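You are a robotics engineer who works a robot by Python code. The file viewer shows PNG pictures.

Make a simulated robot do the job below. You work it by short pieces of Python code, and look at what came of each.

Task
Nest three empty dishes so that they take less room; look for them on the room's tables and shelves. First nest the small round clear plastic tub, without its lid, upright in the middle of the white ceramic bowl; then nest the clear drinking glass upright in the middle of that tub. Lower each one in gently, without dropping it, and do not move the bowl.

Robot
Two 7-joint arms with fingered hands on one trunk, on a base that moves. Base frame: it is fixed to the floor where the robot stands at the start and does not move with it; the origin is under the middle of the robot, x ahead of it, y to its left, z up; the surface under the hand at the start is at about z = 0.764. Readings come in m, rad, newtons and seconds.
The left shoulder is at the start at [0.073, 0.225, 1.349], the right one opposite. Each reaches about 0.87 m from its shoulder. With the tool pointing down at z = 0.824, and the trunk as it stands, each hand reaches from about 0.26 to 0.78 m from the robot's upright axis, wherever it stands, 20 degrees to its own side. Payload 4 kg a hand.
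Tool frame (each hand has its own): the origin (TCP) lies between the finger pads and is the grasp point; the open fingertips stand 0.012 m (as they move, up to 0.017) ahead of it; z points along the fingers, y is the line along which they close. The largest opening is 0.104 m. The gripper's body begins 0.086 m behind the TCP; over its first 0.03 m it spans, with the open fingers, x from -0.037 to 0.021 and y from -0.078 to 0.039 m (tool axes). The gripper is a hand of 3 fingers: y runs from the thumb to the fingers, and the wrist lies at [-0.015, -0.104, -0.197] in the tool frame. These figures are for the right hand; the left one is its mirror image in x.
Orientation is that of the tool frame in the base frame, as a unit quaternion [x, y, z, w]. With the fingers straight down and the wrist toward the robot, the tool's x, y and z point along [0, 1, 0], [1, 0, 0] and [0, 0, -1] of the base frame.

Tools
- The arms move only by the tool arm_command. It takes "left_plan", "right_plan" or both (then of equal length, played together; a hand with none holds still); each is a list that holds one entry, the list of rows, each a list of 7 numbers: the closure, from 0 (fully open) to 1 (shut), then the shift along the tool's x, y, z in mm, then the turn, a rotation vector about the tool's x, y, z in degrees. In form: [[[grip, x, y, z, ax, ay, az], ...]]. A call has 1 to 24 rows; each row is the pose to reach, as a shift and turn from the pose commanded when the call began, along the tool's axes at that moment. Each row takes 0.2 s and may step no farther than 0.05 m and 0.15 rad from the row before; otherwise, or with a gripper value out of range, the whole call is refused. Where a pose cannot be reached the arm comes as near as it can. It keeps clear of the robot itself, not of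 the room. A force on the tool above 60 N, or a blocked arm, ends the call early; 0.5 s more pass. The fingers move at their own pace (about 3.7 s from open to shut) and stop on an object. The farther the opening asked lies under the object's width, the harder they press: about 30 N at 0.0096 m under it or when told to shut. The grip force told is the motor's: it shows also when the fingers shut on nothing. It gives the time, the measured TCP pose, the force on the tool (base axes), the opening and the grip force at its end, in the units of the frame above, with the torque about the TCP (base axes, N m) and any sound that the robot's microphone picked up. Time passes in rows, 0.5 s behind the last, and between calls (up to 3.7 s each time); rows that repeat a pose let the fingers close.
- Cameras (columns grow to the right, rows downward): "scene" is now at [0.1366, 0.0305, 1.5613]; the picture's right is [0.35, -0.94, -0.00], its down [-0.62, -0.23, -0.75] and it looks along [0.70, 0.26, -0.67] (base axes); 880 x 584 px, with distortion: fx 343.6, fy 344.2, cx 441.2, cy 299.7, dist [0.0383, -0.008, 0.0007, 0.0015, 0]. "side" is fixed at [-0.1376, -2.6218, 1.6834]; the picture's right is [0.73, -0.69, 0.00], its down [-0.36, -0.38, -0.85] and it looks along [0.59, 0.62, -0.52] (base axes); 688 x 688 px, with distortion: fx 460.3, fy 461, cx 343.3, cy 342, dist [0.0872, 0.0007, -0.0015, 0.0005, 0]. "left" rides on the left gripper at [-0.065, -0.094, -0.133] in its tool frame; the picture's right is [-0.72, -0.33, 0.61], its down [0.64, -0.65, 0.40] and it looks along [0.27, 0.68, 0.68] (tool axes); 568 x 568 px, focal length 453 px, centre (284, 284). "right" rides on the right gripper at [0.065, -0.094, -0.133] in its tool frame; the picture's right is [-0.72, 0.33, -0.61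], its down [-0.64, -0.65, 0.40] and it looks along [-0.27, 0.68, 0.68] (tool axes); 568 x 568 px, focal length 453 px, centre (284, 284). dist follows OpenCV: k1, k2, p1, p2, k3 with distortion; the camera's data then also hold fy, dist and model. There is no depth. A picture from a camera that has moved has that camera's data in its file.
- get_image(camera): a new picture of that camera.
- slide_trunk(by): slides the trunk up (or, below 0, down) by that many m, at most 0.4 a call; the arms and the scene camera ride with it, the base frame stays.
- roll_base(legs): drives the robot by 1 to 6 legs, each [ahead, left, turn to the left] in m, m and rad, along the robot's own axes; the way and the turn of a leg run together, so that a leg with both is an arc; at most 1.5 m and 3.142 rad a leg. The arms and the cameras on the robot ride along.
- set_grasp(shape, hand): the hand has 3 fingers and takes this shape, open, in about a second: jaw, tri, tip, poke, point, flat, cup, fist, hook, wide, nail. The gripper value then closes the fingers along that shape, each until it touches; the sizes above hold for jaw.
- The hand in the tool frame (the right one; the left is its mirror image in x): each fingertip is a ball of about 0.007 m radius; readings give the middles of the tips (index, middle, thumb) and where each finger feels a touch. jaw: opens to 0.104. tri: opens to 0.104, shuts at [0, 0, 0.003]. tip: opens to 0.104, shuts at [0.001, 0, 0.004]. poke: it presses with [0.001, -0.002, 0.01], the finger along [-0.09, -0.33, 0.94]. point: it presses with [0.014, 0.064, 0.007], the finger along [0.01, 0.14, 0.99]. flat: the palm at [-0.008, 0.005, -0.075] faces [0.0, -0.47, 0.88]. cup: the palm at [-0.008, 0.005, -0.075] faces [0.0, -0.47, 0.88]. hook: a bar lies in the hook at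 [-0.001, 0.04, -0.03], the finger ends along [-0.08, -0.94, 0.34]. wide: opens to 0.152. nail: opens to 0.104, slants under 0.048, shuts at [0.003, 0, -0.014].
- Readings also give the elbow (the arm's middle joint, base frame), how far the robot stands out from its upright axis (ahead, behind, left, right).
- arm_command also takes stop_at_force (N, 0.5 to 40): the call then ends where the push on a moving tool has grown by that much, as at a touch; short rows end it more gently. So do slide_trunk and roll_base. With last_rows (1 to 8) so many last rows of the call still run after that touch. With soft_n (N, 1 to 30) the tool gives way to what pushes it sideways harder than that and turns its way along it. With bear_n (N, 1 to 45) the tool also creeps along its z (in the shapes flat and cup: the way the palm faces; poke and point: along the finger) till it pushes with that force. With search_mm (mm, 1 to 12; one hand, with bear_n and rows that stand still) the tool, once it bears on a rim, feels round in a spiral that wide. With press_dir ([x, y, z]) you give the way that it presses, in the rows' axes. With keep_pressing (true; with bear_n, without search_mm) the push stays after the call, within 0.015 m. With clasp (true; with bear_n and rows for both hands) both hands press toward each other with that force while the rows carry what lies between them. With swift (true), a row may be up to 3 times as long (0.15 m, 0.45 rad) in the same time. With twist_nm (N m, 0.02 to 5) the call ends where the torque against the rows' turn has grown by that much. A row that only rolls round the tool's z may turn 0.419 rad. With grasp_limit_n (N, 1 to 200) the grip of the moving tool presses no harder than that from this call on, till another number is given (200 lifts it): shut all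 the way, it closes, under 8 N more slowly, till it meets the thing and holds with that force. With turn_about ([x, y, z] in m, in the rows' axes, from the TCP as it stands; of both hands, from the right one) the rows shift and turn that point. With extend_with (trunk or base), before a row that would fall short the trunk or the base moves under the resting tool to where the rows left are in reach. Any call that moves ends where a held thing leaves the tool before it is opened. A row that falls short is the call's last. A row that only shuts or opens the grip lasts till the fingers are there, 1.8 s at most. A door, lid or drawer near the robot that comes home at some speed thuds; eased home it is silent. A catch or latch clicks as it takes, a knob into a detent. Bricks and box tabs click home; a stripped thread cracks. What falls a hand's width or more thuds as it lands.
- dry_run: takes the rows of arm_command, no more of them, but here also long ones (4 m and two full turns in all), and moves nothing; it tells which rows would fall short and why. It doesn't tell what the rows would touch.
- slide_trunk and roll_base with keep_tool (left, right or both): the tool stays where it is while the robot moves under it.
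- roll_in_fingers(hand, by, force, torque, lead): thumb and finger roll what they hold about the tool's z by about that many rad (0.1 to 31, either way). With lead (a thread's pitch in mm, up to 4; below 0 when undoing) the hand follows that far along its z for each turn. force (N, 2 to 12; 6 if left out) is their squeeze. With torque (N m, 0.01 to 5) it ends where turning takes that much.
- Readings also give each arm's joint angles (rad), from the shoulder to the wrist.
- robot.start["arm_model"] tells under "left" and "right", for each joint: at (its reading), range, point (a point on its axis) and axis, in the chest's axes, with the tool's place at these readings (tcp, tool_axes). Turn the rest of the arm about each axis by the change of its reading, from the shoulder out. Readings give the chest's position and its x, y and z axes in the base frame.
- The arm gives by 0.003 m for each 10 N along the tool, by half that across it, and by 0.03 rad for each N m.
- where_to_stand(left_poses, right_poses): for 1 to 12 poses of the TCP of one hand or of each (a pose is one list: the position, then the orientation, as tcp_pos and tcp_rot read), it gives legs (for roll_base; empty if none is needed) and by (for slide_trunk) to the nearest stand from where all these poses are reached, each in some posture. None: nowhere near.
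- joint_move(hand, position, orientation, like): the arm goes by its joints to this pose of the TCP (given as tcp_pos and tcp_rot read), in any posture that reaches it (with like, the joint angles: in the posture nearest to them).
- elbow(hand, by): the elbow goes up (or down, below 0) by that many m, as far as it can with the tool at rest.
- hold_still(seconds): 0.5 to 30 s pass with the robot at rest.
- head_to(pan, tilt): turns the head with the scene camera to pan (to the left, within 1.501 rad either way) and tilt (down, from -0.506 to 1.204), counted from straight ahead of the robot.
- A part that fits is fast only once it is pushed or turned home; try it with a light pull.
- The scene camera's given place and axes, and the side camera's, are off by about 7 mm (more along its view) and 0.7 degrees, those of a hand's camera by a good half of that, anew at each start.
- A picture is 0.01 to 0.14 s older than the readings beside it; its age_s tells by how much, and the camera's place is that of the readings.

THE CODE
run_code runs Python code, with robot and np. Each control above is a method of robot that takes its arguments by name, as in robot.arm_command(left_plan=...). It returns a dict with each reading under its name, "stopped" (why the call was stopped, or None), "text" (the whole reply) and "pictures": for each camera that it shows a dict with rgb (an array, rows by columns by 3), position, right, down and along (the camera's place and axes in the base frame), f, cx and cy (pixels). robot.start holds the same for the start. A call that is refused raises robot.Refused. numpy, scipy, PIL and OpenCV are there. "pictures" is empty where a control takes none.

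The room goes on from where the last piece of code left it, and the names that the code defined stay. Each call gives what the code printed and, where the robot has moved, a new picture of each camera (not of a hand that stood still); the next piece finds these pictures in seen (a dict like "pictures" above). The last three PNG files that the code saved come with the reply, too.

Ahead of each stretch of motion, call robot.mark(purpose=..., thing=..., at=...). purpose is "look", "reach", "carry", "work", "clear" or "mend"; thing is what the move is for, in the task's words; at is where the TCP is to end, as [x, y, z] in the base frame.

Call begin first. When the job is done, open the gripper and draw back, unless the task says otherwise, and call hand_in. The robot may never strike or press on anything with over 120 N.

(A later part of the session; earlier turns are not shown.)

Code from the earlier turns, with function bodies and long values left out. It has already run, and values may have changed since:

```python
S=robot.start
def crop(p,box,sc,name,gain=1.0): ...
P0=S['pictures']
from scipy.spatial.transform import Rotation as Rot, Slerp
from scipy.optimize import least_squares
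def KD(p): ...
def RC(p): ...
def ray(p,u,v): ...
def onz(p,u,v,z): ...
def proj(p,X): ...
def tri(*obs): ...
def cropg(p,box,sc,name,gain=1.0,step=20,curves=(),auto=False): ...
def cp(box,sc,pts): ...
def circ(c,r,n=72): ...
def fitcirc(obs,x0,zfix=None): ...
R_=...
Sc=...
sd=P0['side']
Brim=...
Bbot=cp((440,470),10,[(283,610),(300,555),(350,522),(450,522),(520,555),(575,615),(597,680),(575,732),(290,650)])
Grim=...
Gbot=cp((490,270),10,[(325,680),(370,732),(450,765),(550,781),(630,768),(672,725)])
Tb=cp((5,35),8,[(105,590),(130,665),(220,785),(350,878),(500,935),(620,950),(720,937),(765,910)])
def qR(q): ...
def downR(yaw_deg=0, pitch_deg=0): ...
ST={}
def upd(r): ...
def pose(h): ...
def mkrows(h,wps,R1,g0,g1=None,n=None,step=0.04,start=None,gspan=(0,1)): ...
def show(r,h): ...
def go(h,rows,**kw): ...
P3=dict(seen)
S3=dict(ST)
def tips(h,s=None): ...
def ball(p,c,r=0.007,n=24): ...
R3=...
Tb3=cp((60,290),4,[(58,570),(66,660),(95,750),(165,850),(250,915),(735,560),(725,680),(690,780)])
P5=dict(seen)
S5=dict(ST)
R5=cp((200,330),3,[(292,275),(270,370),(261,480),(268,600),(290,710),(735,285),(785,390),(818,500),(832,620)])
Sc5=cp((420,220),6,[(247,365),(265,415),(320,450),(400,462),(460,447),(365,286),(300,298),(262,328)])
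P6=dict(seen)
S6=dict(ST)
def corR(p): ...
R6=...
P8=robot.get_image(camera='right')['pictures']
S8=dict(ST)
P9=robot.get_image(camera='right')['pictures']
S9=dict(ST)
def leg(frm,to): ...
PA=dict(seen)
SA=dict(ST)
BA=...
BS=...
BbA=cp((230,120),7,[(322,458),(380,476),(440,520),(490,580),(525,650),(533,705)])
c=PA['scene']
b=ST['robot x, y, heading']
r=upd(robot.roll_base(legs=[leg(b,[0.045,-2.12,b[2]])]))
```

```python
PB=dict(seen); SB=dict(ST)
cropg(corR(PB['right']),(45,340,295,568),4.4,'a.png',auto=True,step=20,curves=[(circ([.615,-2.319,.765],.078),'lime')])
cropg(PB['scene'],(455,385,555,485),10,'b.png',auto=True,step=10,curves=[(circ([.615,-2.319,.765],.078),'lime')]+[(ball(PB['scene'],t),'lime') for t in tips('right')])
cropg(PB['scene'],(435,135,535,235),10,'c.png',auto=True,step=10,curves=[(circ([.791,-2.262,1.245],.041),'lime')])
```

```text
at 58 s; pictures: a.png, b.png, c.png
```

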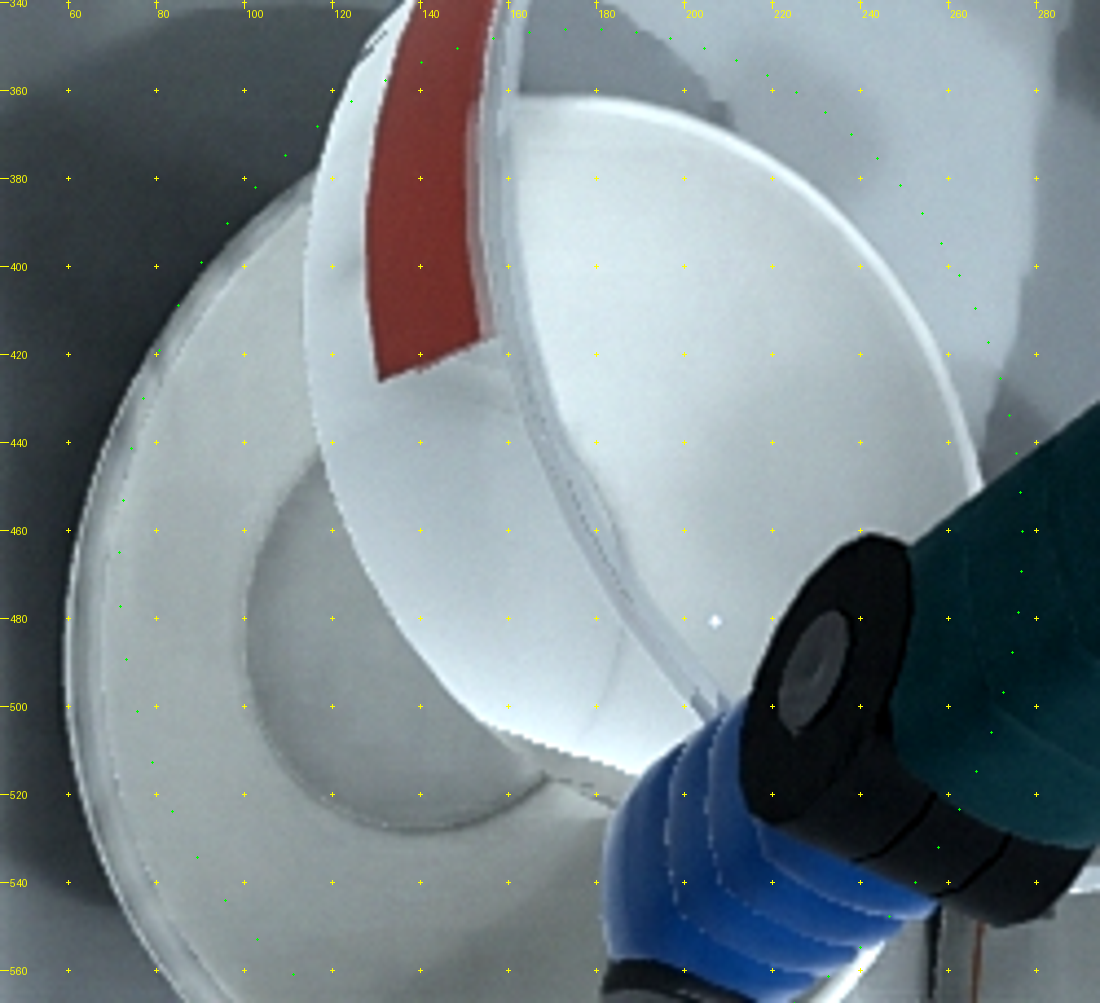

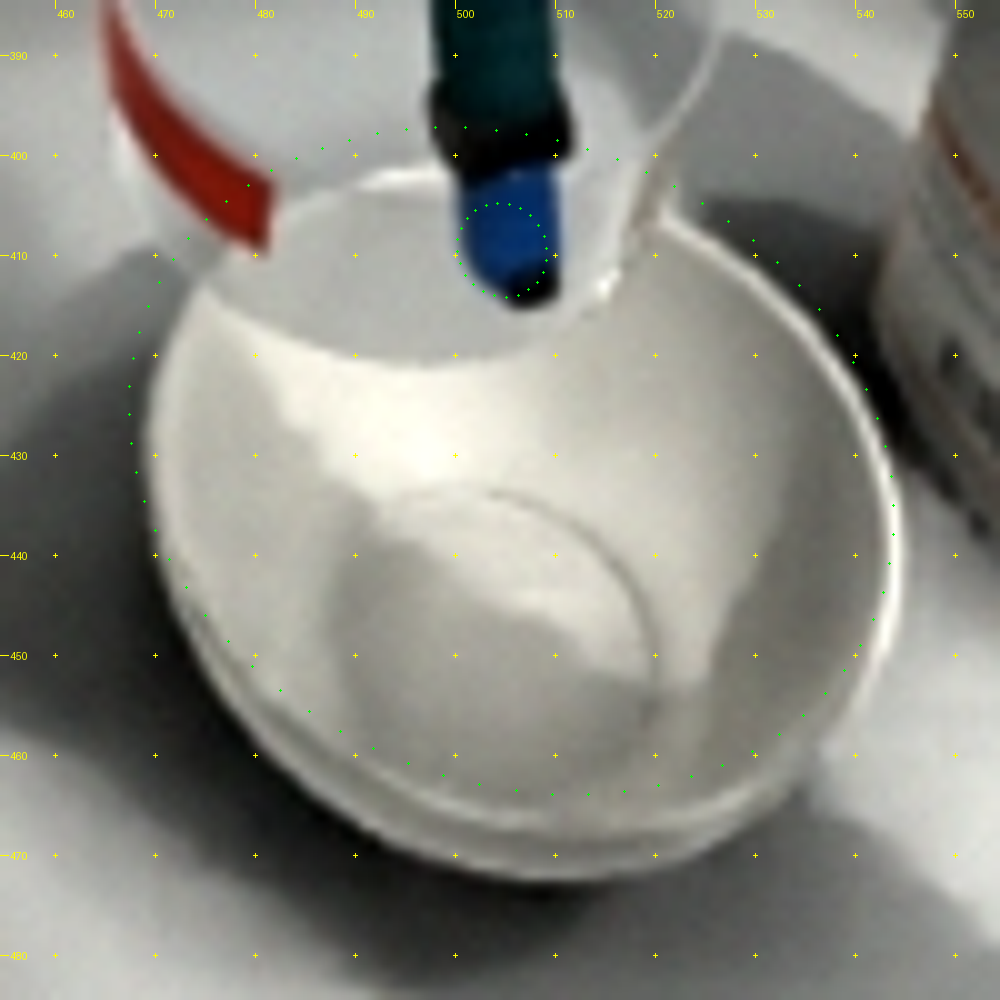

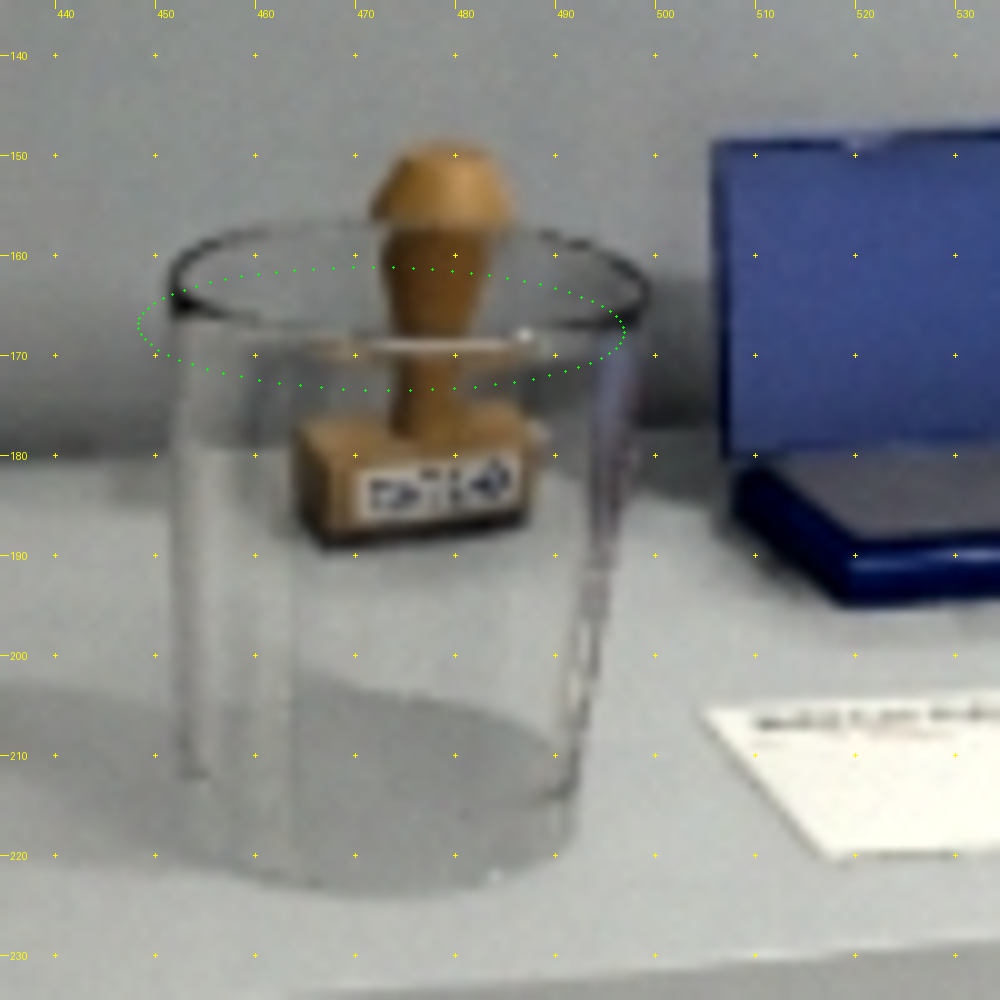

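```python
BB=cp((45,340),4.4,[(570,95),(670,107),(770,150),(860,222),(935,330),(980,460),(240,243),(160,350),(110,470),(86,600),(88,740),(125,875),(200,990),(880,950),(835,998)])
BbB=cp((45,340),4.4,[(315,458),(270,525),(246,620),(256,715),(305,790),(400,829),(480,818),(540,782),(620,635),(595,715)])
BSB=cp((455,385),10,[(400,168),(690,222),(790,290),(865,390),(903,520),(893,650),(840,740),(740,812),(600,838),(470,825),(360,775),(250,690),(170,570),(143,440),(165,335)])
BbS=cp((455,385),10,[(490,492),(570,522),(630,585),(658,670),(640,735),(325,620),(345,545),(410,497)])
GSB=cp((435,135),10,[(168,290),(190,255),(250,230),(330,218),(540,230),(610,254),(652,292),(630,322),(525,340),(430,346),(250,328),(185,312)])
GbS=cp((435,135),10,[(200,850),(280,885),(400,898),(490,882),(560,850),(577,825)])
GSA=cp((345,85),7,[(475,303),(490,289),(540,283),(690,288),(703,303),(680,317),(580,321),(500,316)])
def camc(p,e,db=(0,0,0)):
    q=dict(p); R=RC(p); q['position']=np.array(p['position'])+R.T@e[:3]+np.array(db)
    R2=Rot.from_rotvec(e[3:]).as_matrix().T@R; q['right'],q['down'],q['along']=R2; return q
def cres(p,pts,C):
    U=proj(p,C); pts=np.array(pts); d=np.linalg.norm(pts[:,None]-U[None],axis=2); i=d.argmin(1)
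    t=U[(i+1)%len(U)]-U[i-1]; t/=np.linalg.norm(t,axis=1)[:,None]; w=pts-U[i]
    return t[:,0]*w[:,1]-t[:,1]*w[:,0]
C_=lambda x:circ(x,x[3],360)
tipobs=[(P3['right'],tips('right',S3)[0],(329.5,242.7)),(P3['right'],tips('right',S3)[1],(352.5,265.2)),(P0['right'],tips('right',S)[0],(310,266)),(P0['right'],tips('right',S)[1],(334.5,289.7)),(P5['right'],tips('right',S5)[0],(266.5,358))]
def BAres(v):
    er,es,ed=v[0:6],v[6:12],v[12:18]; dA=np.r_[v[18:20],0]; bw=v[20:24]; bb=np.r_[bw[:2],v[24:26]]; g=v[26:30]; gb=np.r_[g[:2],v[30:32]]; t=v[32:36]; t2=np.r_[v[36:38],t[2:]]
    o=[er[:3]/.003,er[3:]/.006,es[:3]/.006,es[3:]/.01,ed[:3]/.007,ed[3:]/.01,dA[:2]/.002]
    o+=[cres(camc(PA['right'],er,dA),BA,C_(bw))/2,cres(camc(PA['right'],er,dA),BbA,C_(bb))/2,cres(camc(PB['right'],er),BB,C_(bw))/2,cres(camc(PB['right'],er),BbB,C_(bb))/2]
    o+=[cres(camc(PA['scene'],es,dA),BS,C_(bw))/1.5,cres(camc(PB['scene'],es),BSB,C_(bw))/1.5,cres(camc(PB['scene'],es),BbS,C_(bb))/1.5]
    o+=[cres(camc(sd,ed),Brim,C_(bw)),cres(camc(sd,ed),Bbot,C_(bb)),cres(camc(sd,ed),Grim,C_(g)),cres(camc(sd,ed),Gbot,C_(gb))]
    o+=[cres(camc(PA['scene'],es,dA),GSA,C_(g))/1.5,cres(camc(PB['scene'],es),GSB,C_(g))/1.5,cres(camc(PB['scene'],es),GbS,C_(gb))/1.5]
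    o+=[cres(camc(P0['right'],er),R_,C_(t))/2,cres(camc(P3['right'],er),R3,C_(t))/2,cres(camc(P0['scene'],es),Sc,C_(t))/2,cres(camc(P6['right'],er),R6,C_(t2))/2,cres(camc(P5['right'],er),R5,C_(t2))/2,cres(camc(P5['scene'],es),Sc5,C_(t2))/2]
    for p,X,uv in tipobs: o.append((proj(camc(p,er),X)[0]-uv)/1.5)
    o.append((proj(camc(PB['scene'],es),tips('right',SB)[2])[0]-(505.3,409.8))/1)
    o.append((proj(camc(P3['scene'],es),tips('right',S3)[2])[0]-(465,280.3))/1)
    o.append((proj(camc(sd,ed,-dA),tips('left',SA)[2])[0]-(186.5,536))/1)
    o.append((proj(camc(sd,ed,-dA),tips('left',SA)[0])[0]-(241.8,499.5))/1)
    o.append((proj(camc(sd,ed,-dA),tips('right',SA)[1])[0]-(398.5,557))/1)
    return np.concatenate(o)
v0=np.r_[np.zeros(20),.605,-2.319,.765,.077,.708,.036,.79,-2.265,1.245,.04,1.155,.035,.74,-.036,.817,.0505,.736,-.1]
s=least_squares(BAres,v0,x_scale=.005,diff_step=None); v=s.x; sg=np.sqrt(np.diag(np.linalg.inv(s.jac.T@s.jac)))
print('rms',np.sqrt(np.mean(s.fun**2)))
for n,a,b in [('er',0,6),('es',6,12),('ed',12,18),('dA',18,20),('bowl',20,26),('glass',26,32),('tub',32,38)]: print(n,v[a:b],sg[a:b])
ER,ES,ED=v[0:6],v[6:12],v[12:18]; BOWL=v[20:26].copy(); GL=v[26:32].copy(); TB=v[32:38].copy()
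# held tub
TH=cp((100,230),3.2,[(480,72),(570,82),(650,112),(400,87),(320,130),(250,205),(205,290),(180,400),(180,520),(205,650),(255,765),(330,868),(620,1000),(700,994),(780,958),(835,900),(862,848),(800,240),(838,305)])
THb=cp((100,230),3.2,[(62,450),(46,540),(48,640),(80,750),(140,850),(220,917)])
pB,RB=np.array(SA['right_tcp_pos']),Rot.from_quat(SA['right_tcp_rot'])
def tubC(x,r,h,p,R):
    return p+R.apply(x[:3]+Rot.from_rotvec([x[3],x[4],0]).apply(circ([0,0,h],r,360)))
print('bottom',fitcirc([(camc(P3['right'],ER),Tb3),(camc(P0['right'],ER),Tb)],[.74,-.036,.77,.047]))
s=least_squares(lambda x:cres(camc(PA['right'],ER),TH,tubC(x,TB[3],0,pB,RB)),[0,-.004,-.006,0,0],x_scale=.01); print(s.x,np.degrees(s.x[3:]),np.sqrt(np.mean(s.fun**2)))
```

```text
rms 0.47604443845853595
er [-0.0014 -0.0007  0.0025 -0.0066 -0.0042  0.0039] [0.0006 0.0006 0.0017 0.0022 0.0024 0.0024]
es [-0.0008  0.0007  0.0134 -0.0069  0.0049 -0.0002] [0.003  0.0023 0.0023 0.0028 0.0039 0.004 ]
ed [-0.001   0.0008  0.0035  0.0037 -0.0036 -0.0035] [0.0048 0.0044 0.0037 0.0043 0.004  0.0031]
dA [-0.0013 -0.0004] [0.0016 0.001 ]
bowl [ 0.6025 -2.3187  0.7672  0.0751  0.7078  0.0351] [0.0014 0.0009 0.0021 0.0004 0.0026 0.0005]
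glass [ 0.7852 -2.2664  1.2431  0.0404  1.1521  0.0353] [0.0052 0.0017 0.0022 0.0008 0.0029 0.0013]
tub [ 0.7427 -0.037   0.8138  0.0515  0.7382 -0.1008] [0.0014 0.0005 0.0014 0.0003 0.0014 0.0007]
bottom (array([ 0.7422, -0.0375,  0.7676,  0.0478]), np.float64(0.0003053324844530874))
[-0.0022 -0.0033 -0.0056 -0.0313 -0.0004] [-1.7954 -0.0211] 0.8424178605104029
at 58 s; pictures: none, as the robot has not moved
```

```python
XH=s.x.copy()
Rp=downR(4)*Rot.from_rotvec([-XH[3],-XH[4],0])
def tcp_for_tub(zrim): return np.array([BOWL[0],BOWL[1],zrim])-Rp.apply(XH[:3])
robot.mark(purpose="carry",thing="small round clear plastic tub",at=list(map(float,tcp_for_tub(.769))))
rows=mkrows('right',[tcp_for_tub(.87)+[-.002,.006,0],tcp_for_tub(.812)],Rp,0.42,step=0.022)
print(robot.dry_run(right_plan=[rows])['text'])
r=go('right',rows)
PC={k:robot.get_image(camera=k)['pictures'][k] for k in('right','scene','side')}; SC=dict(ST)
p,R=pose('right')
cv=[(circ(BOWL,BOWL[3]),'lime'),(circ([*BOWL[:2],BOWL[4]],BOWL[5]),'lime'),(tubC(XH,TB[3],0,p,R)[::5],'cyan')]
cropg(camc(PC['right'],ER),(40,188,420,568),2.8,'a.png',auto=True,step=20,curves=cv)
cropg(camc(PC['scene'],ES),(455,375,555,475),10,'b.png',auto=True,step=10,curves=cv)
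```

```text
every row is in reach
right fingertips at the last pose, as now bent (base frame): [[0.653, -2.307, 0.801], [0.654, -2.324, 0.801], [0.544, -2.321, 0.806]]
stopped None
time_s: 60.2
right_tcp_pos: [0.6036, -2.315, 0.8068]
right_tcp_rot: [0.683, 0.73, -0.008, -0.008]
right_contact_force: [-0.2, -0.1, -0.5]
right_torque: [0.02, -0.02, -0.01]
right_width: 0.0927
right_gripper_force: 6.2
right_shape: wide
right_fingertips: [[0.0063, 0.0499, 0.0042], [-0.0102, 0.0503, 0.005], [0.0004, -0.0604, 0.003]]
right_touch: [[0.004, 0.0452, 0.0022], [-0.01, 0.0457, 0.0037], [-0.0008, -0.0517, -0.003]]
right_joint angles: [0.223, 0.59, -0.281, 1.977, 0.365, -1.405, 0.518]
right_elbow: [0.2423, -2.4982, 0.9107]
right joints allow a turn about the tool's z of: [1.571, -3.665]
trunk travel left (down, up): [-0.583, 0.357]
robot x, y, heading: [0.045, -2.1225, 0.066]
stands out: [0.619, 0.337, 0.329, 0.47]
chest position: [0.0471, -2.1201, 1.1671]
chest axes: [[0.9977, 0.0684, -0.0019], [-0.0684, 0.9977, 0.0007], [0.0019, -0.0006, 1.0]]
head pan, tilt: [-0.201, 0.599]
at 60 s; pictures: scene, right, side, a.png, b.png
```

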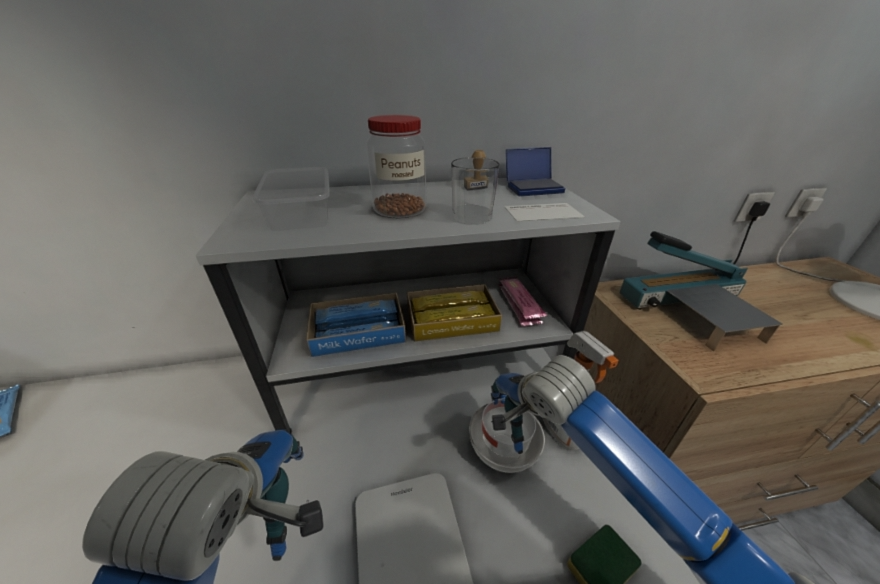

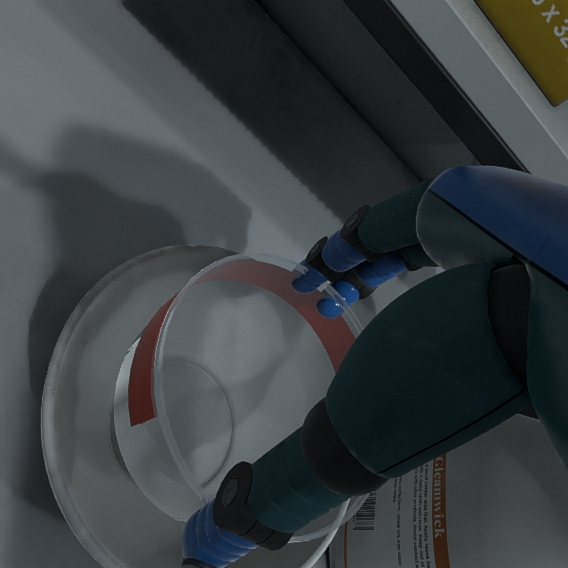

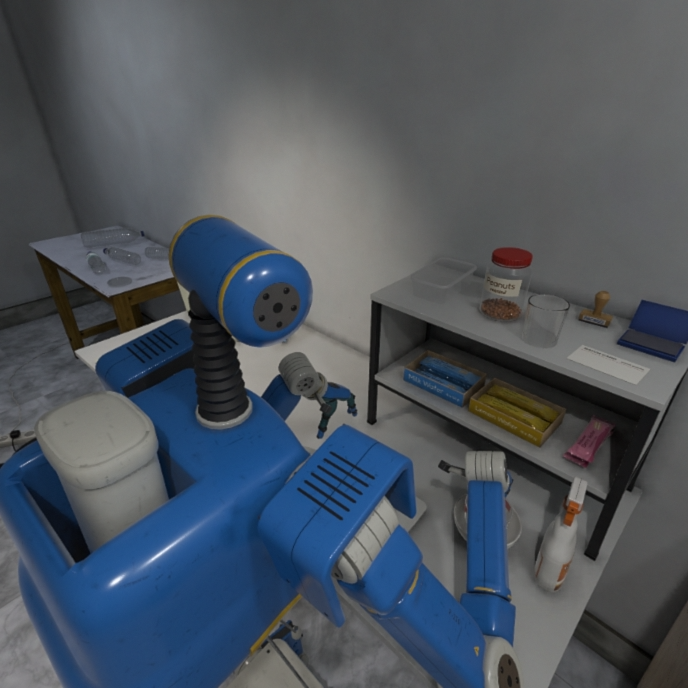

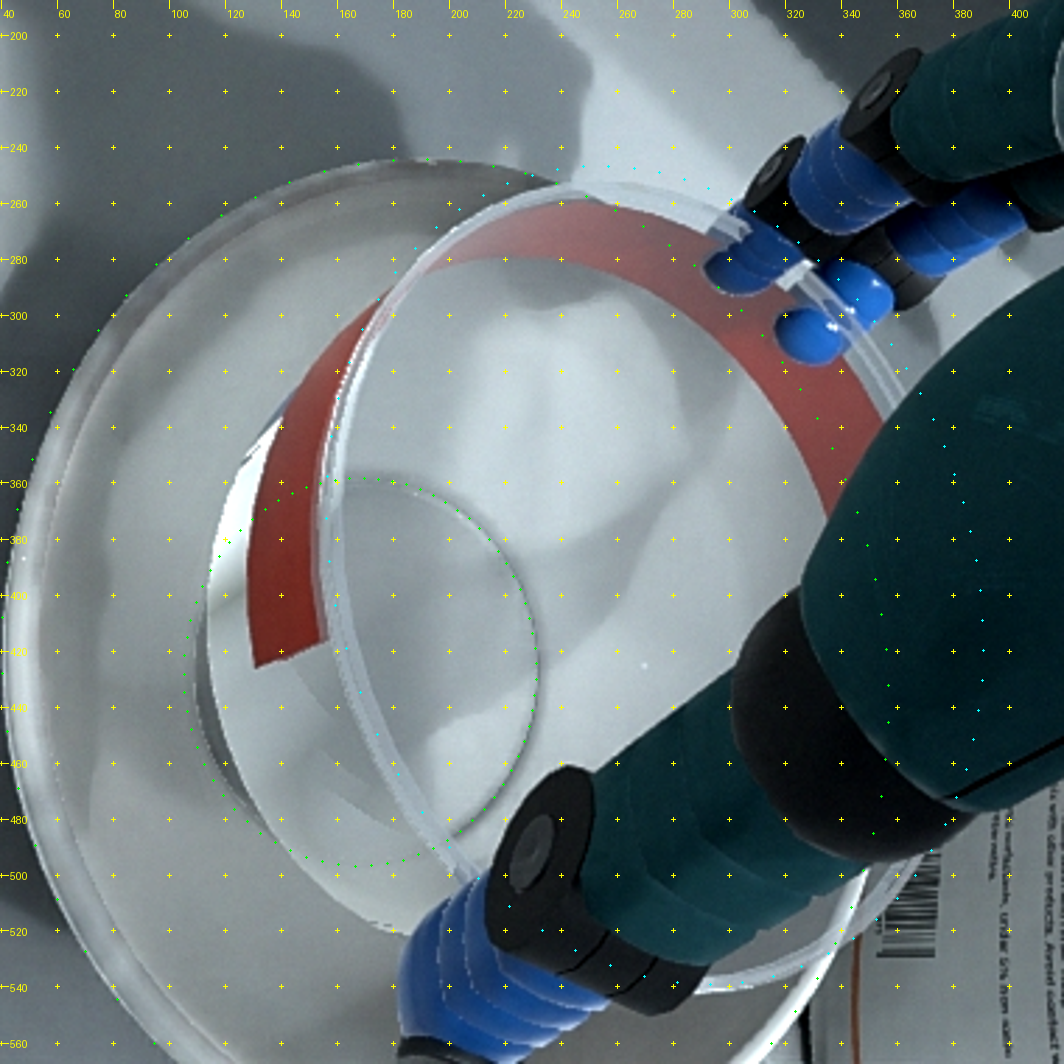

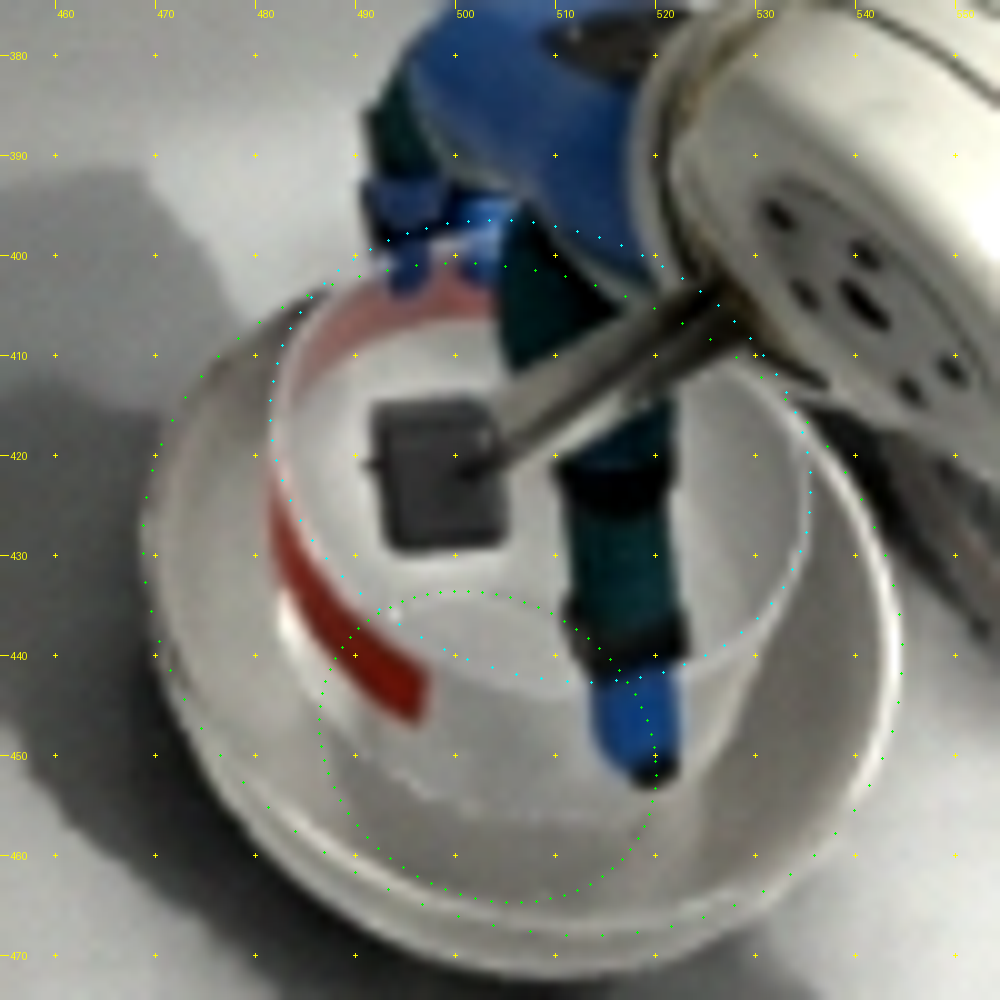

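```python
for n,P,Sx in [('0',P0,S),('3',P3,S3),('5',P5,S5),('6',P6,S6),('8',P8,S8),('9',P9,S9),('A',PA,SA),('B',PB,SB),('C',PC,SC)]:
    p,R=np.array(Sx['right_tcp_pos']),Rot.from_quat(Sx['right_tcp_rot'])
    print(n,R.inv().apply(P['right']['position']-p),R.inv().apply(P['right']['along']),R.inv().apply(P['right']['right']))
cC=camc(PC['right'],ER)
def wC(x,r,h=0): return x[:3]+Rot.from_rotvec([x[3],x[4],0]).apply(circ([0,0,h],r,360))
s1=least_squares(lambda x:cres(cC,TH,wC(x,TB[3])),[.60,-2.319,.812,0,0],x_scale=.01); print('tub',s1.x,np.degrees(s1.x[3:]))
s2=least_squares(lambda x:np.r_[cres(cC,TH,wC(x,TB[3])),cres(cC,THb,wC(x,.0478,-.0462))],[.60,-2.319,.812,0,0],x_scale=.01); print('tub+base',s2.x,np.degrees(s2.x[3:]),np.sqrt(np.mean(s2.fun**2)))
BC=cp((40,188),2.8,[(420,157),(500,166),(550,180),(330,168),(240,207),(150,285),(80,390),(35,510),(20,640),(30,770),(70,900),(130,1000),(180,1055),(866,880),(835,960),(790,1030)])
BbC=cp((40,188),2.8,[(360,476),(430,493),(490,538),(528,600),(539,670),(528,745),(495,805),(455,838),(194,660),(205,750),(245,815)])
print('bowl',fitcirc([(cC,BC)],[.6,-2.32,.767,.075],BOWL[2]),fitcirc([(cC,BbC)],[.6,-2.32,.767,.035],BOWL[4]))
# bias check: tub standing level on the first table
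T8=cp((100,188),2.8,[(420,177),(500,187),(560,212),(340,190),(280,228),(225,290),(185,380),(166,490),(170,600),(198,700),(250,795),(312,865),(745,402),(700,335)])
T8b=cp((100,188),2.8,[(62,510),(46,600),(52,700),(85,795),(150,880),(220,930)])
c8=camc(P8['right'],ER)
s3=least_squares(lambda x:np.r_[cres(c8,T8,wC(x,TB[3])),cres(c8,T8b,wC(x,.0478,-.0462))],[.735,-.1,.814,0,0],x_scale=.01); print('level ref',s3.x,np.degrees(s3.x[3:]),np.sqrt(np.mean(s3.fun**2)))
```

```text
0 [ 0.0656 -0.0943 -0.1312] [-0.2692  0.6839  0.6782] [-0.7197  0.3251 -0.6134]
3 [ 0.0648 -0.0945 -0.1327] [-0.2678  0.6836  0.6789] [-0.7186  0.3277 -0.6134]
5 [ 0.0648 -0.0949 -0.1322] [-0.267   0.684   0.6789] [-0.7198  0.3269 -0.6124]
6 [ 0.0656 -0.0947 -0.1331] [-0.269   0.6818  0.6803] [-0.7216  0.3251 -0.6113]
8 [ 0.0661 -0.0952 -0.1317] [-0.267   0.6825  0.6803] [-0.7196  0.3284 -0.6119]
9 [ 0.0653 -0.0944 -0.1311] [-0.2681  0.6854  0.6771] [-0.7197  0.3249 -0.6137]
A [ 0.0654 -0.0943 -0.1324] [-0.2689  0.6844  0.6776] [-0.7198  0.3248 -0.6137]
B [ 0.0653 -0.0972 -0.1319] [-0.2702  0.6859  0.6758] [-0.7177  0.3244 -0.6163]
C [ 0.0645 -0.0952 -0.1307] [-0.2695  0.6843  0.6777] [-0.7193  0.3249 -0.614 ]
tub [ 0.5996 -2.3184  0.8108  0.0002 -0.0085] [ 0.0114 -0.486 ]
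tub+base [ 0.5994 -2.3183  0.8111  0.0077 -0.0025] [ 0.4411 -0.1455] 0.8159289809587538
bowl (array([ 0.6038, -2.32  ,  0.7672,  0.0753]), np.float64(0.0003731404250758676)) (array([ 0.6031, -2.3196,  0.7078,  0.035 ]), np.float64(0.00030569500721074977))
level ref [ 0.7337 -0.1015  0.8148  0.0073  0.008 ] [0.4166 0.458 ] 0.7893509758713455
at 60 s; pictures: none, as the robot has not moved
```

```python
def relrows(h,ds,g):
    p,R=pose(h); gs=g if hasattr(g,'__len__') else [g]*len(ds)
    return [[float(gi)]+list(map(float,R.inv().apply(np.array(d,float))*1000))+[0,0,0] for d,gi in zip(ds,gs)]
zs=[4,9,14,19,24,28,32,35,37,39,40.5,42,43.5,45,46.5,48]
ds=[[.004*min(1,z/16),-.0014*min(1,z/16),-z/1000] for z in zs]
r=go('right',relrows('right',ds,0.42),stop_at_force=2)
PD={k:robot.get_image(camera=k)['pictures'][k] for k in('right','scene','side')}; SD=dict(ST)
cv=[(circ(BOWL,BOWL[3]),'lime'),(circ([*BOWL[:2],BOWL[4]],BOWL[5]),'lime')]
cropg(camc(PD['right'],ER),(50,188,430,568),2.8,'a.png',auto=True,step=20,curves=cv)
cropg(camc(PD['scene'],ES),(455,385,555,485),10,'b.png',auto=True,step=10,curves=cv)
```

```text
stopped stopped in row 13 (right hand): the force on the tool changed by as much as was asked; the commanded pose now lies on the row's line, as far along as the tool got
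time_s: 63.4
right_tcp_pos: [0.6077, -2.3177, 0.7658]
right_tcp_rot: [0.683, 0.73, -0.008, -0.008]
right_contact_force: [0.0, 0.5, 0.1]
right_torque: [-0.01, -0.02, -0.04]
right_width: 0.0924
right_gripper_force: 6.1
right_shape: wide
right_fingertips: [[0.0063, 0.0499, 0.0042], [-0.0102, 0.0503, 0.005], [0.0014, -0.0601, 0.0017]]
right_touch: [[0.0053, 0.0447, 0.0021], [-0.0103, 0.0446, 0.0043], [0.0002, -0.0521, -0.0033]]
right_joint angles: [0.192, 0.569, -0.307, 1.888, 0.33, -1.293, 0.501]
right_elbow: [0.2316, -2.4954, 0.907]
right joints allow a turn about the tool's z of: [1.745, -3.491]
trunk travel left (down, up): [-0.583, 0.357]
robot x, y, heading: [0.045, -2.1225, 0.066]
stands out: [0.623, 0.337, 0.329, 0.464]
chest position: [0.047, -2.12, 1.167]
chest axes: [[0.9977, 0.0683, -0.0018], [-0.0683, 0.9977, 0.0006], [0.0019, -0.0005, 1.0]]
head pan, tilt: [-0.201, 0.599]
stopped in row 13 (right hand): the force on the tool changed by as much as was asked; the commanded pose now lies on the row's line, as far along as the tool got
at 63 s; pictures: scene, right, side, a.png, b.png
```

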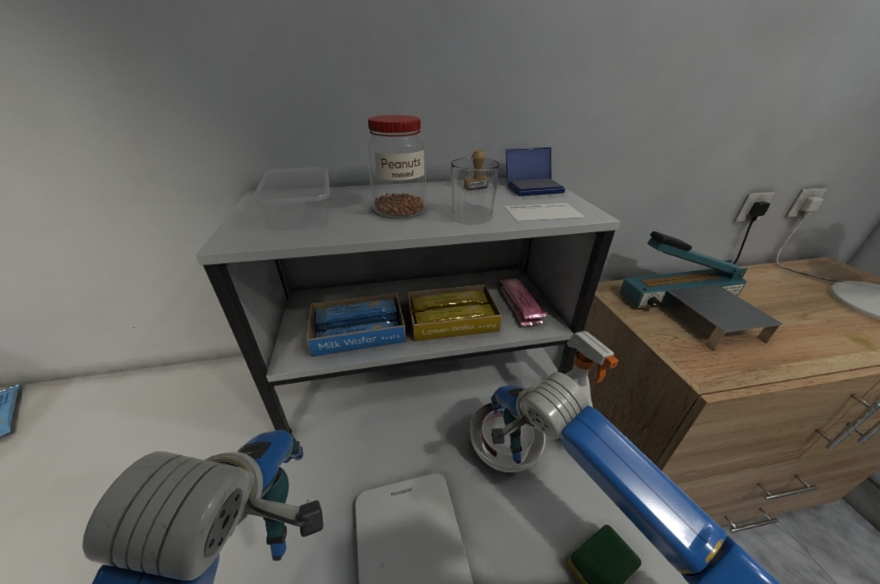

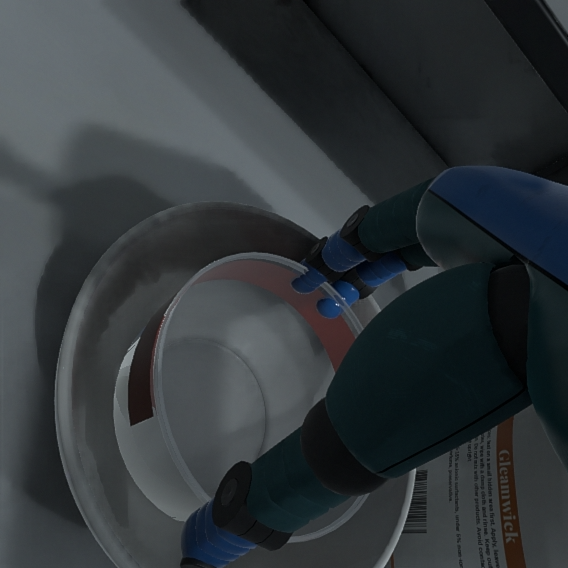

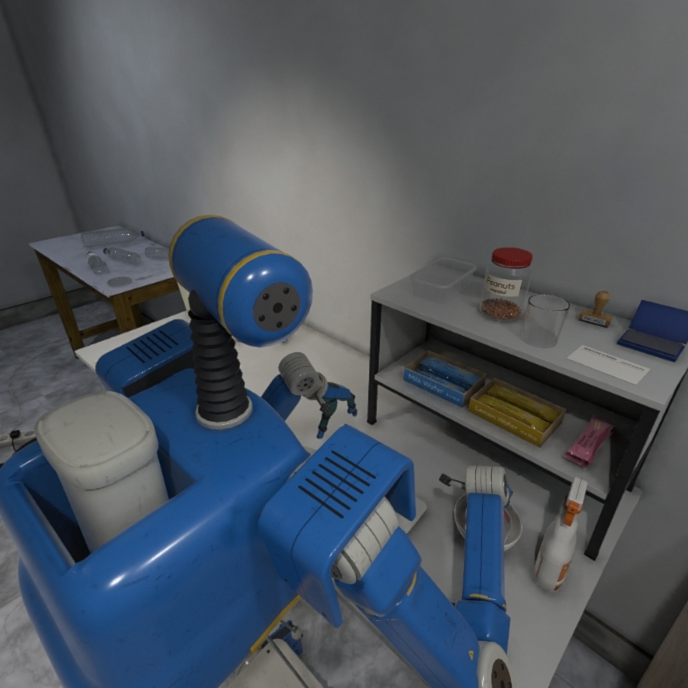

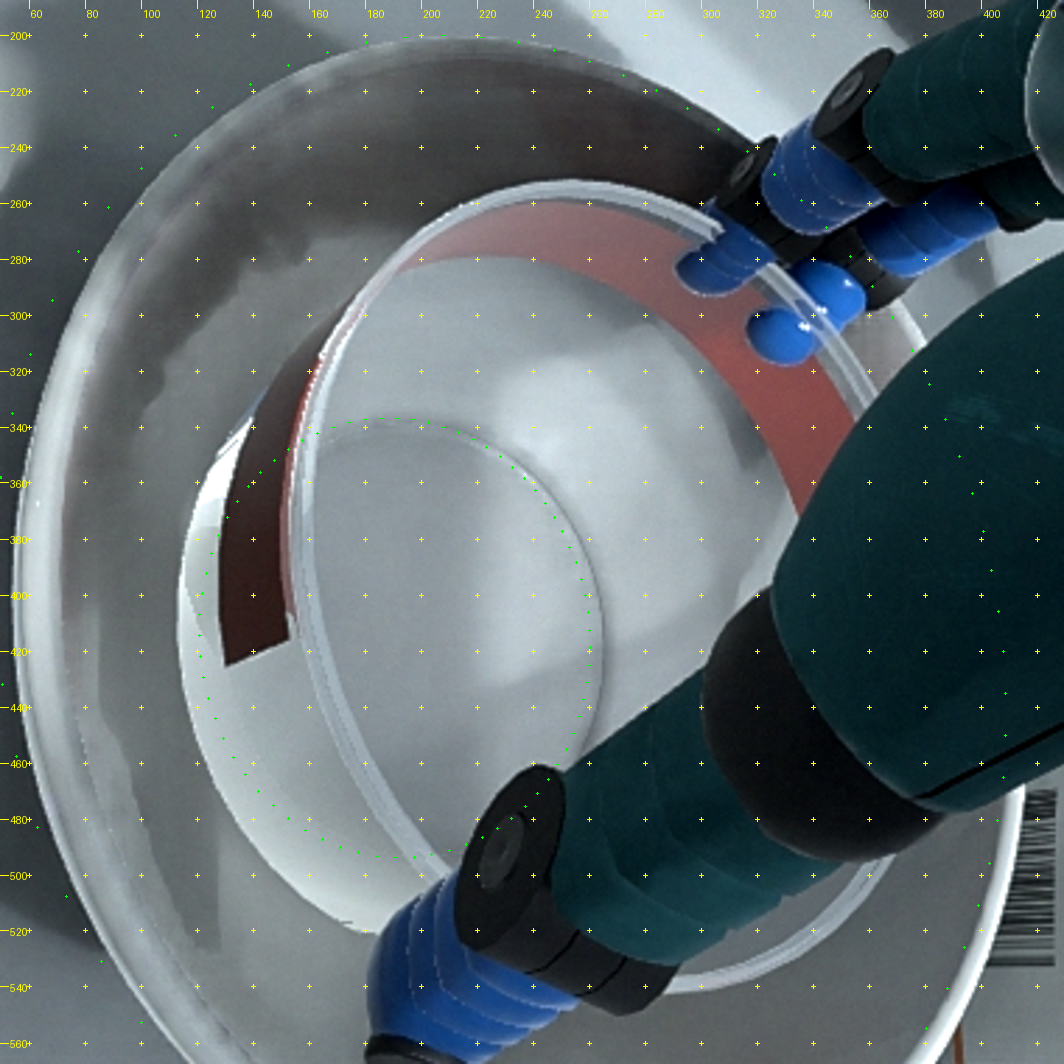

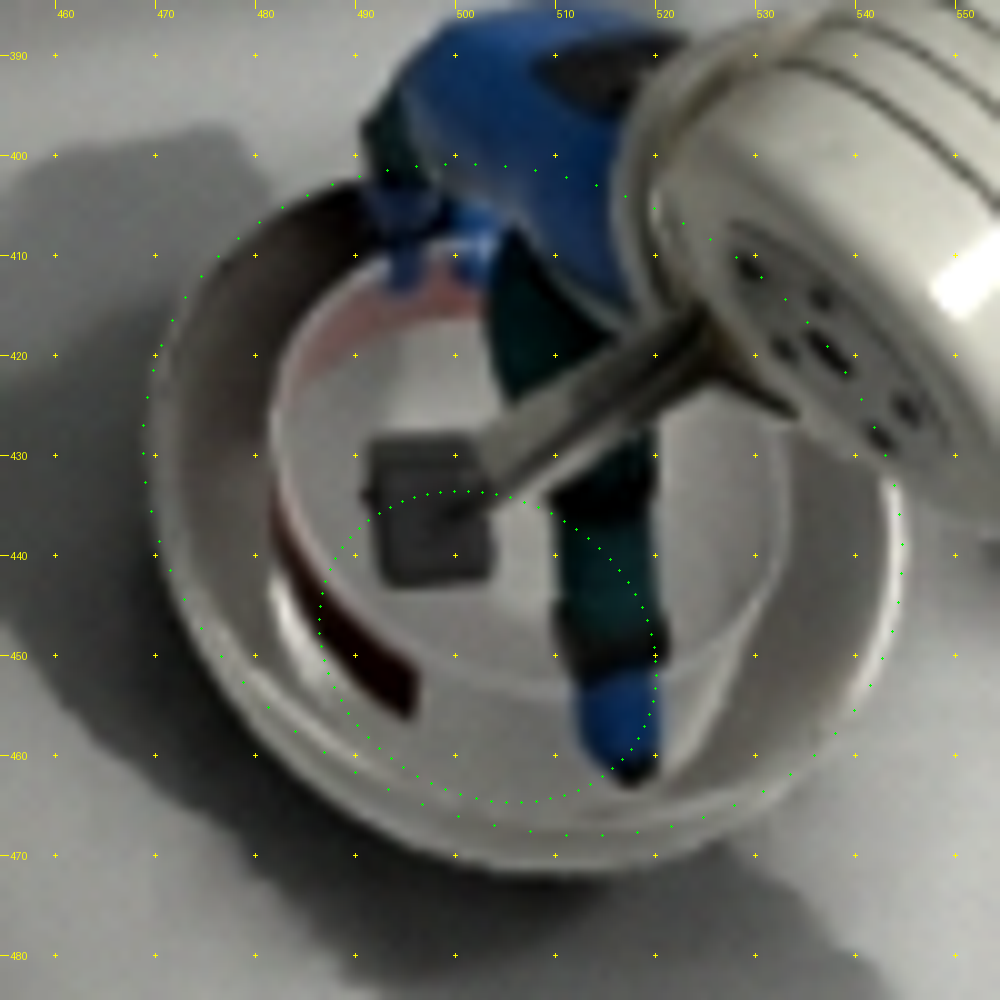

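```python
cD=camc(PD['right'],ER)
BD=cp((50,188),2.8,[(450,36),(540,43),(640,75),(740,133),(350,51),(250,103),(160,192),(90,310),(42,450),(24,590),(35,740),(75,880),(140,990),(205,1060),(925,335),(1025,810),(1012,900),(985,985),(945,1055)])
BbD=cp((50,188),2.8,[(400,420),(470,437),(535,480),(582,555),(603,640),(598,720),(582,768),(330,432)])
print('bowl',fitcirc([(cD,BD)],[.6,-2.32,.767,.075],BOWL[2]),fitcirc([(cD,BbD)],[.6,-2.32,.767,.035],BOWL[4]))
s2=least_squares(lambda x:np.r_[cres(cD,TH,wC(x,TB[3])),cres(cD,THb,wC(x,.0478,-.0462))],[.60,-2.319,.77,0,0],x_scale=.01); print('tub+base',s2.x,np.degrees(s2.x[3:]))
```

```text
bowl (array([ 0.6047, -2.3227,  0.7672,  0.0768]), np.float64(0.0004817101768916344)) (array([ 0.6014, -2.3209,  0.7078,  0.037 ]), np.float64(0.0001897956004978769))
tub+base [ 0.6032 -2.3227  0.7734  0.0079 -0.0001] [ 0.4532 -0.0034]
at 63 s; pictures: none, as the robot has not moved
```

```python
robot.mark(purpose="clear",thing="small round clear plastic tub",at=[.603,-2.318,.83])
r=go('right',[[.37,0,0,0,0,0,0],[.33,0,-1,0,0,0,0],[.30,0,-2.5,0,0,0,0],[.285,0,-3.5,0,0,0,0]])
```

```text
stopped None
time_s: 64.8
right_tcp_pos: [0.6027, -2.319, 0.7685]
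right_tcp_rot: [0.683, 0.73, -0.008, -0.008]
right_contact_force: [-0.2, 0.5, 1.5]
right_torque: [0.01, -0.01, -0.06]
right_width: 0.1055
right_gripper_force: 0.0
right_shape: wide
right_fingertips: [[0.0058, 0.0577, 0.003], [-0.0115, 0.0589, 0.0033], [0.0008, -0.0615, 0.0015]]
right_touch: [[0.0041, 0.0491, -0.0028], [-0.0157, 0.0673, 0.0038], [0.0052, -0.0687, 0.0062]]
right_joint angles: [0.183, 0.572, -0.305, 1.902, 0.33, -1.297, 0.504]
right_elbow: [0.2279, -2.4949, 0.9041]
right joints allow a turn about the tool's z of: [1.745, -3.491]
trunk travel left (down, up): [-0.583, 0.357]
robot x, y, heading: [0.045, -2.1225, 0.066]
stands out: [0.622, 0.337, 0.329, 0.465]
chest position: [0.0469, -2.1199, 1.1671]
chest axes: [[0.9977, 0.0684, -0.0017], [-0.0684, 0.9977, 0.0005], [0.0017, -0.0004, 1.0]]
head pan, tilt: [-0.201, 0.599]
at 65 s; pictures: scene, right, side
```

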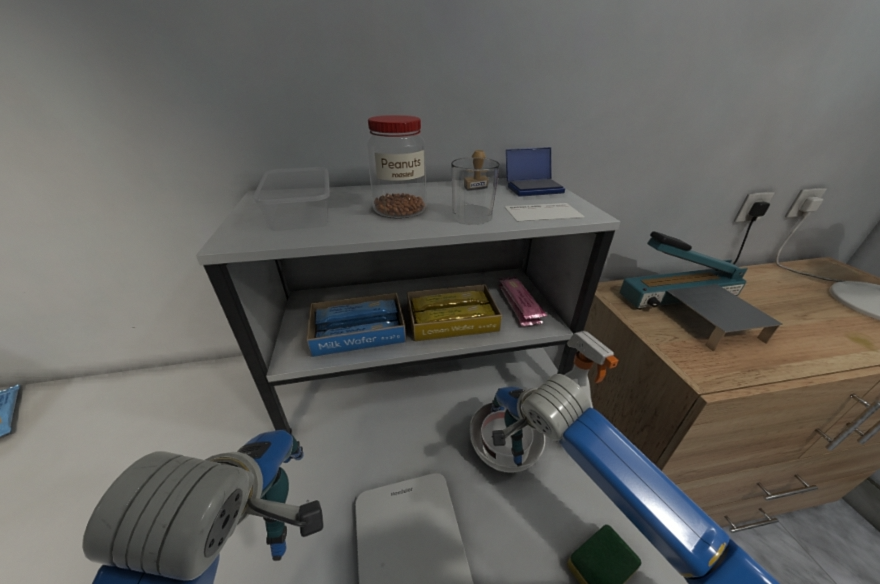

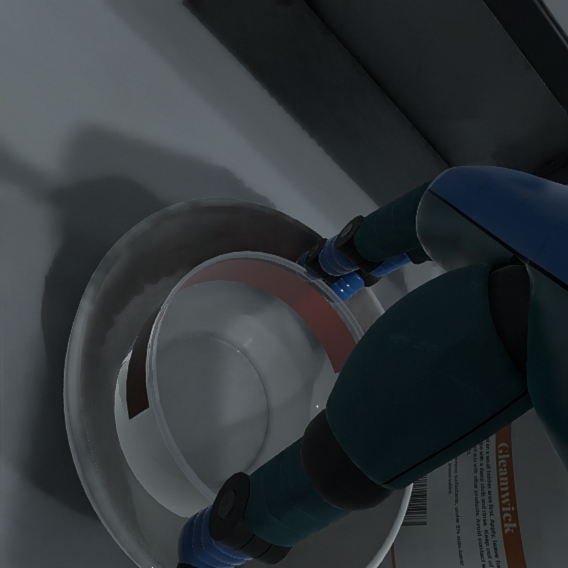

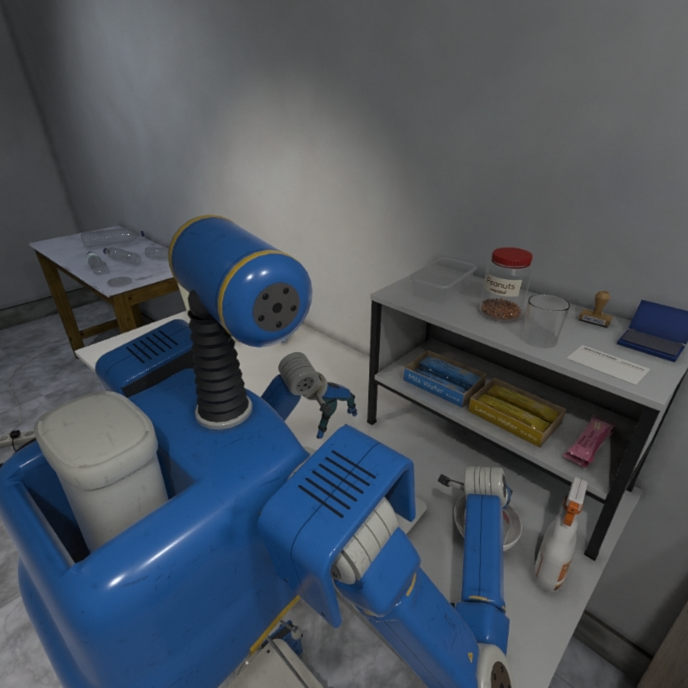

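```python
zs=[2,4.5,7.5,11,16,24,36,50,60]; gs=[.285,.285,.285,.26,.26,.26,.26,.26,.26]
r=go('right',relrows('right',[[0,0,z/1000] for z in zs],gs))
PE={k:robot.get_image(camera=k)['pictures'][k] for k in('right','scene','side')}; SE=dict(ST)
cv=[(circ(BOWL,BOWL[3]),'lime'),(circ([*BOWL[:2],BOWL[4]],BOWL[5]),'lime'),(circ([*BOWL[:2],.7705],TB[3]),'cyan')]
cropg(camc(PE['right'],ER),(10,218,360,568),3,'a.png',auto=True,step=20,curves=cv)
cropg(camc(PE['scene'],ES),(455,385,555,485),10,'b.png',auto=True,step=10,curves=cv)
```

```text
stopped None
time_s: 67.0
right_tcp_pos: [0.6031, -2.3193, 0.8262]
right_tcp_rot: [0.683, 0.73, -0.008, -0.008]
right_contact_force: [0.3, -1.2, -0.2]
right_torque: [0.02, -0.01, 0.0]
right_width: 0.1111
right_gripper_force: 0.1
right_shape: wide
right_fingertips: [[0.0069, 0.0593, 0.0028], [-0.0108, 0.0632, 0.0007], [0.0, -0.0642, -0.0016]]
right_joint angles: [0.241, 0.604, -0.251, 2.011, 0.396, -1.456, 0.515]
right_elbow: [0.2448, -2.5002, 0.9135]
right joints allow a turn about the tool's z of: [1.396, -3.665]
trunk travel left (down, up): [-0.583, 0.357]
robot x, y, heading: [0.045, -2.1225, 0.066]
stands out: [0.623, 0.337, 0.329, 0.474]
chest position: [0.047, -2.12, 1.1671]
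chest axes: [[0.9977, 0.0684, -0.0017], [-0.0684, 0.9977, 0.0007], [0.0018, -0.0005, 1.0]]
head pan, tilt: [-0.201, 0.599]
at 67 s; pictures: scene, right, side, a.png, b.png
```

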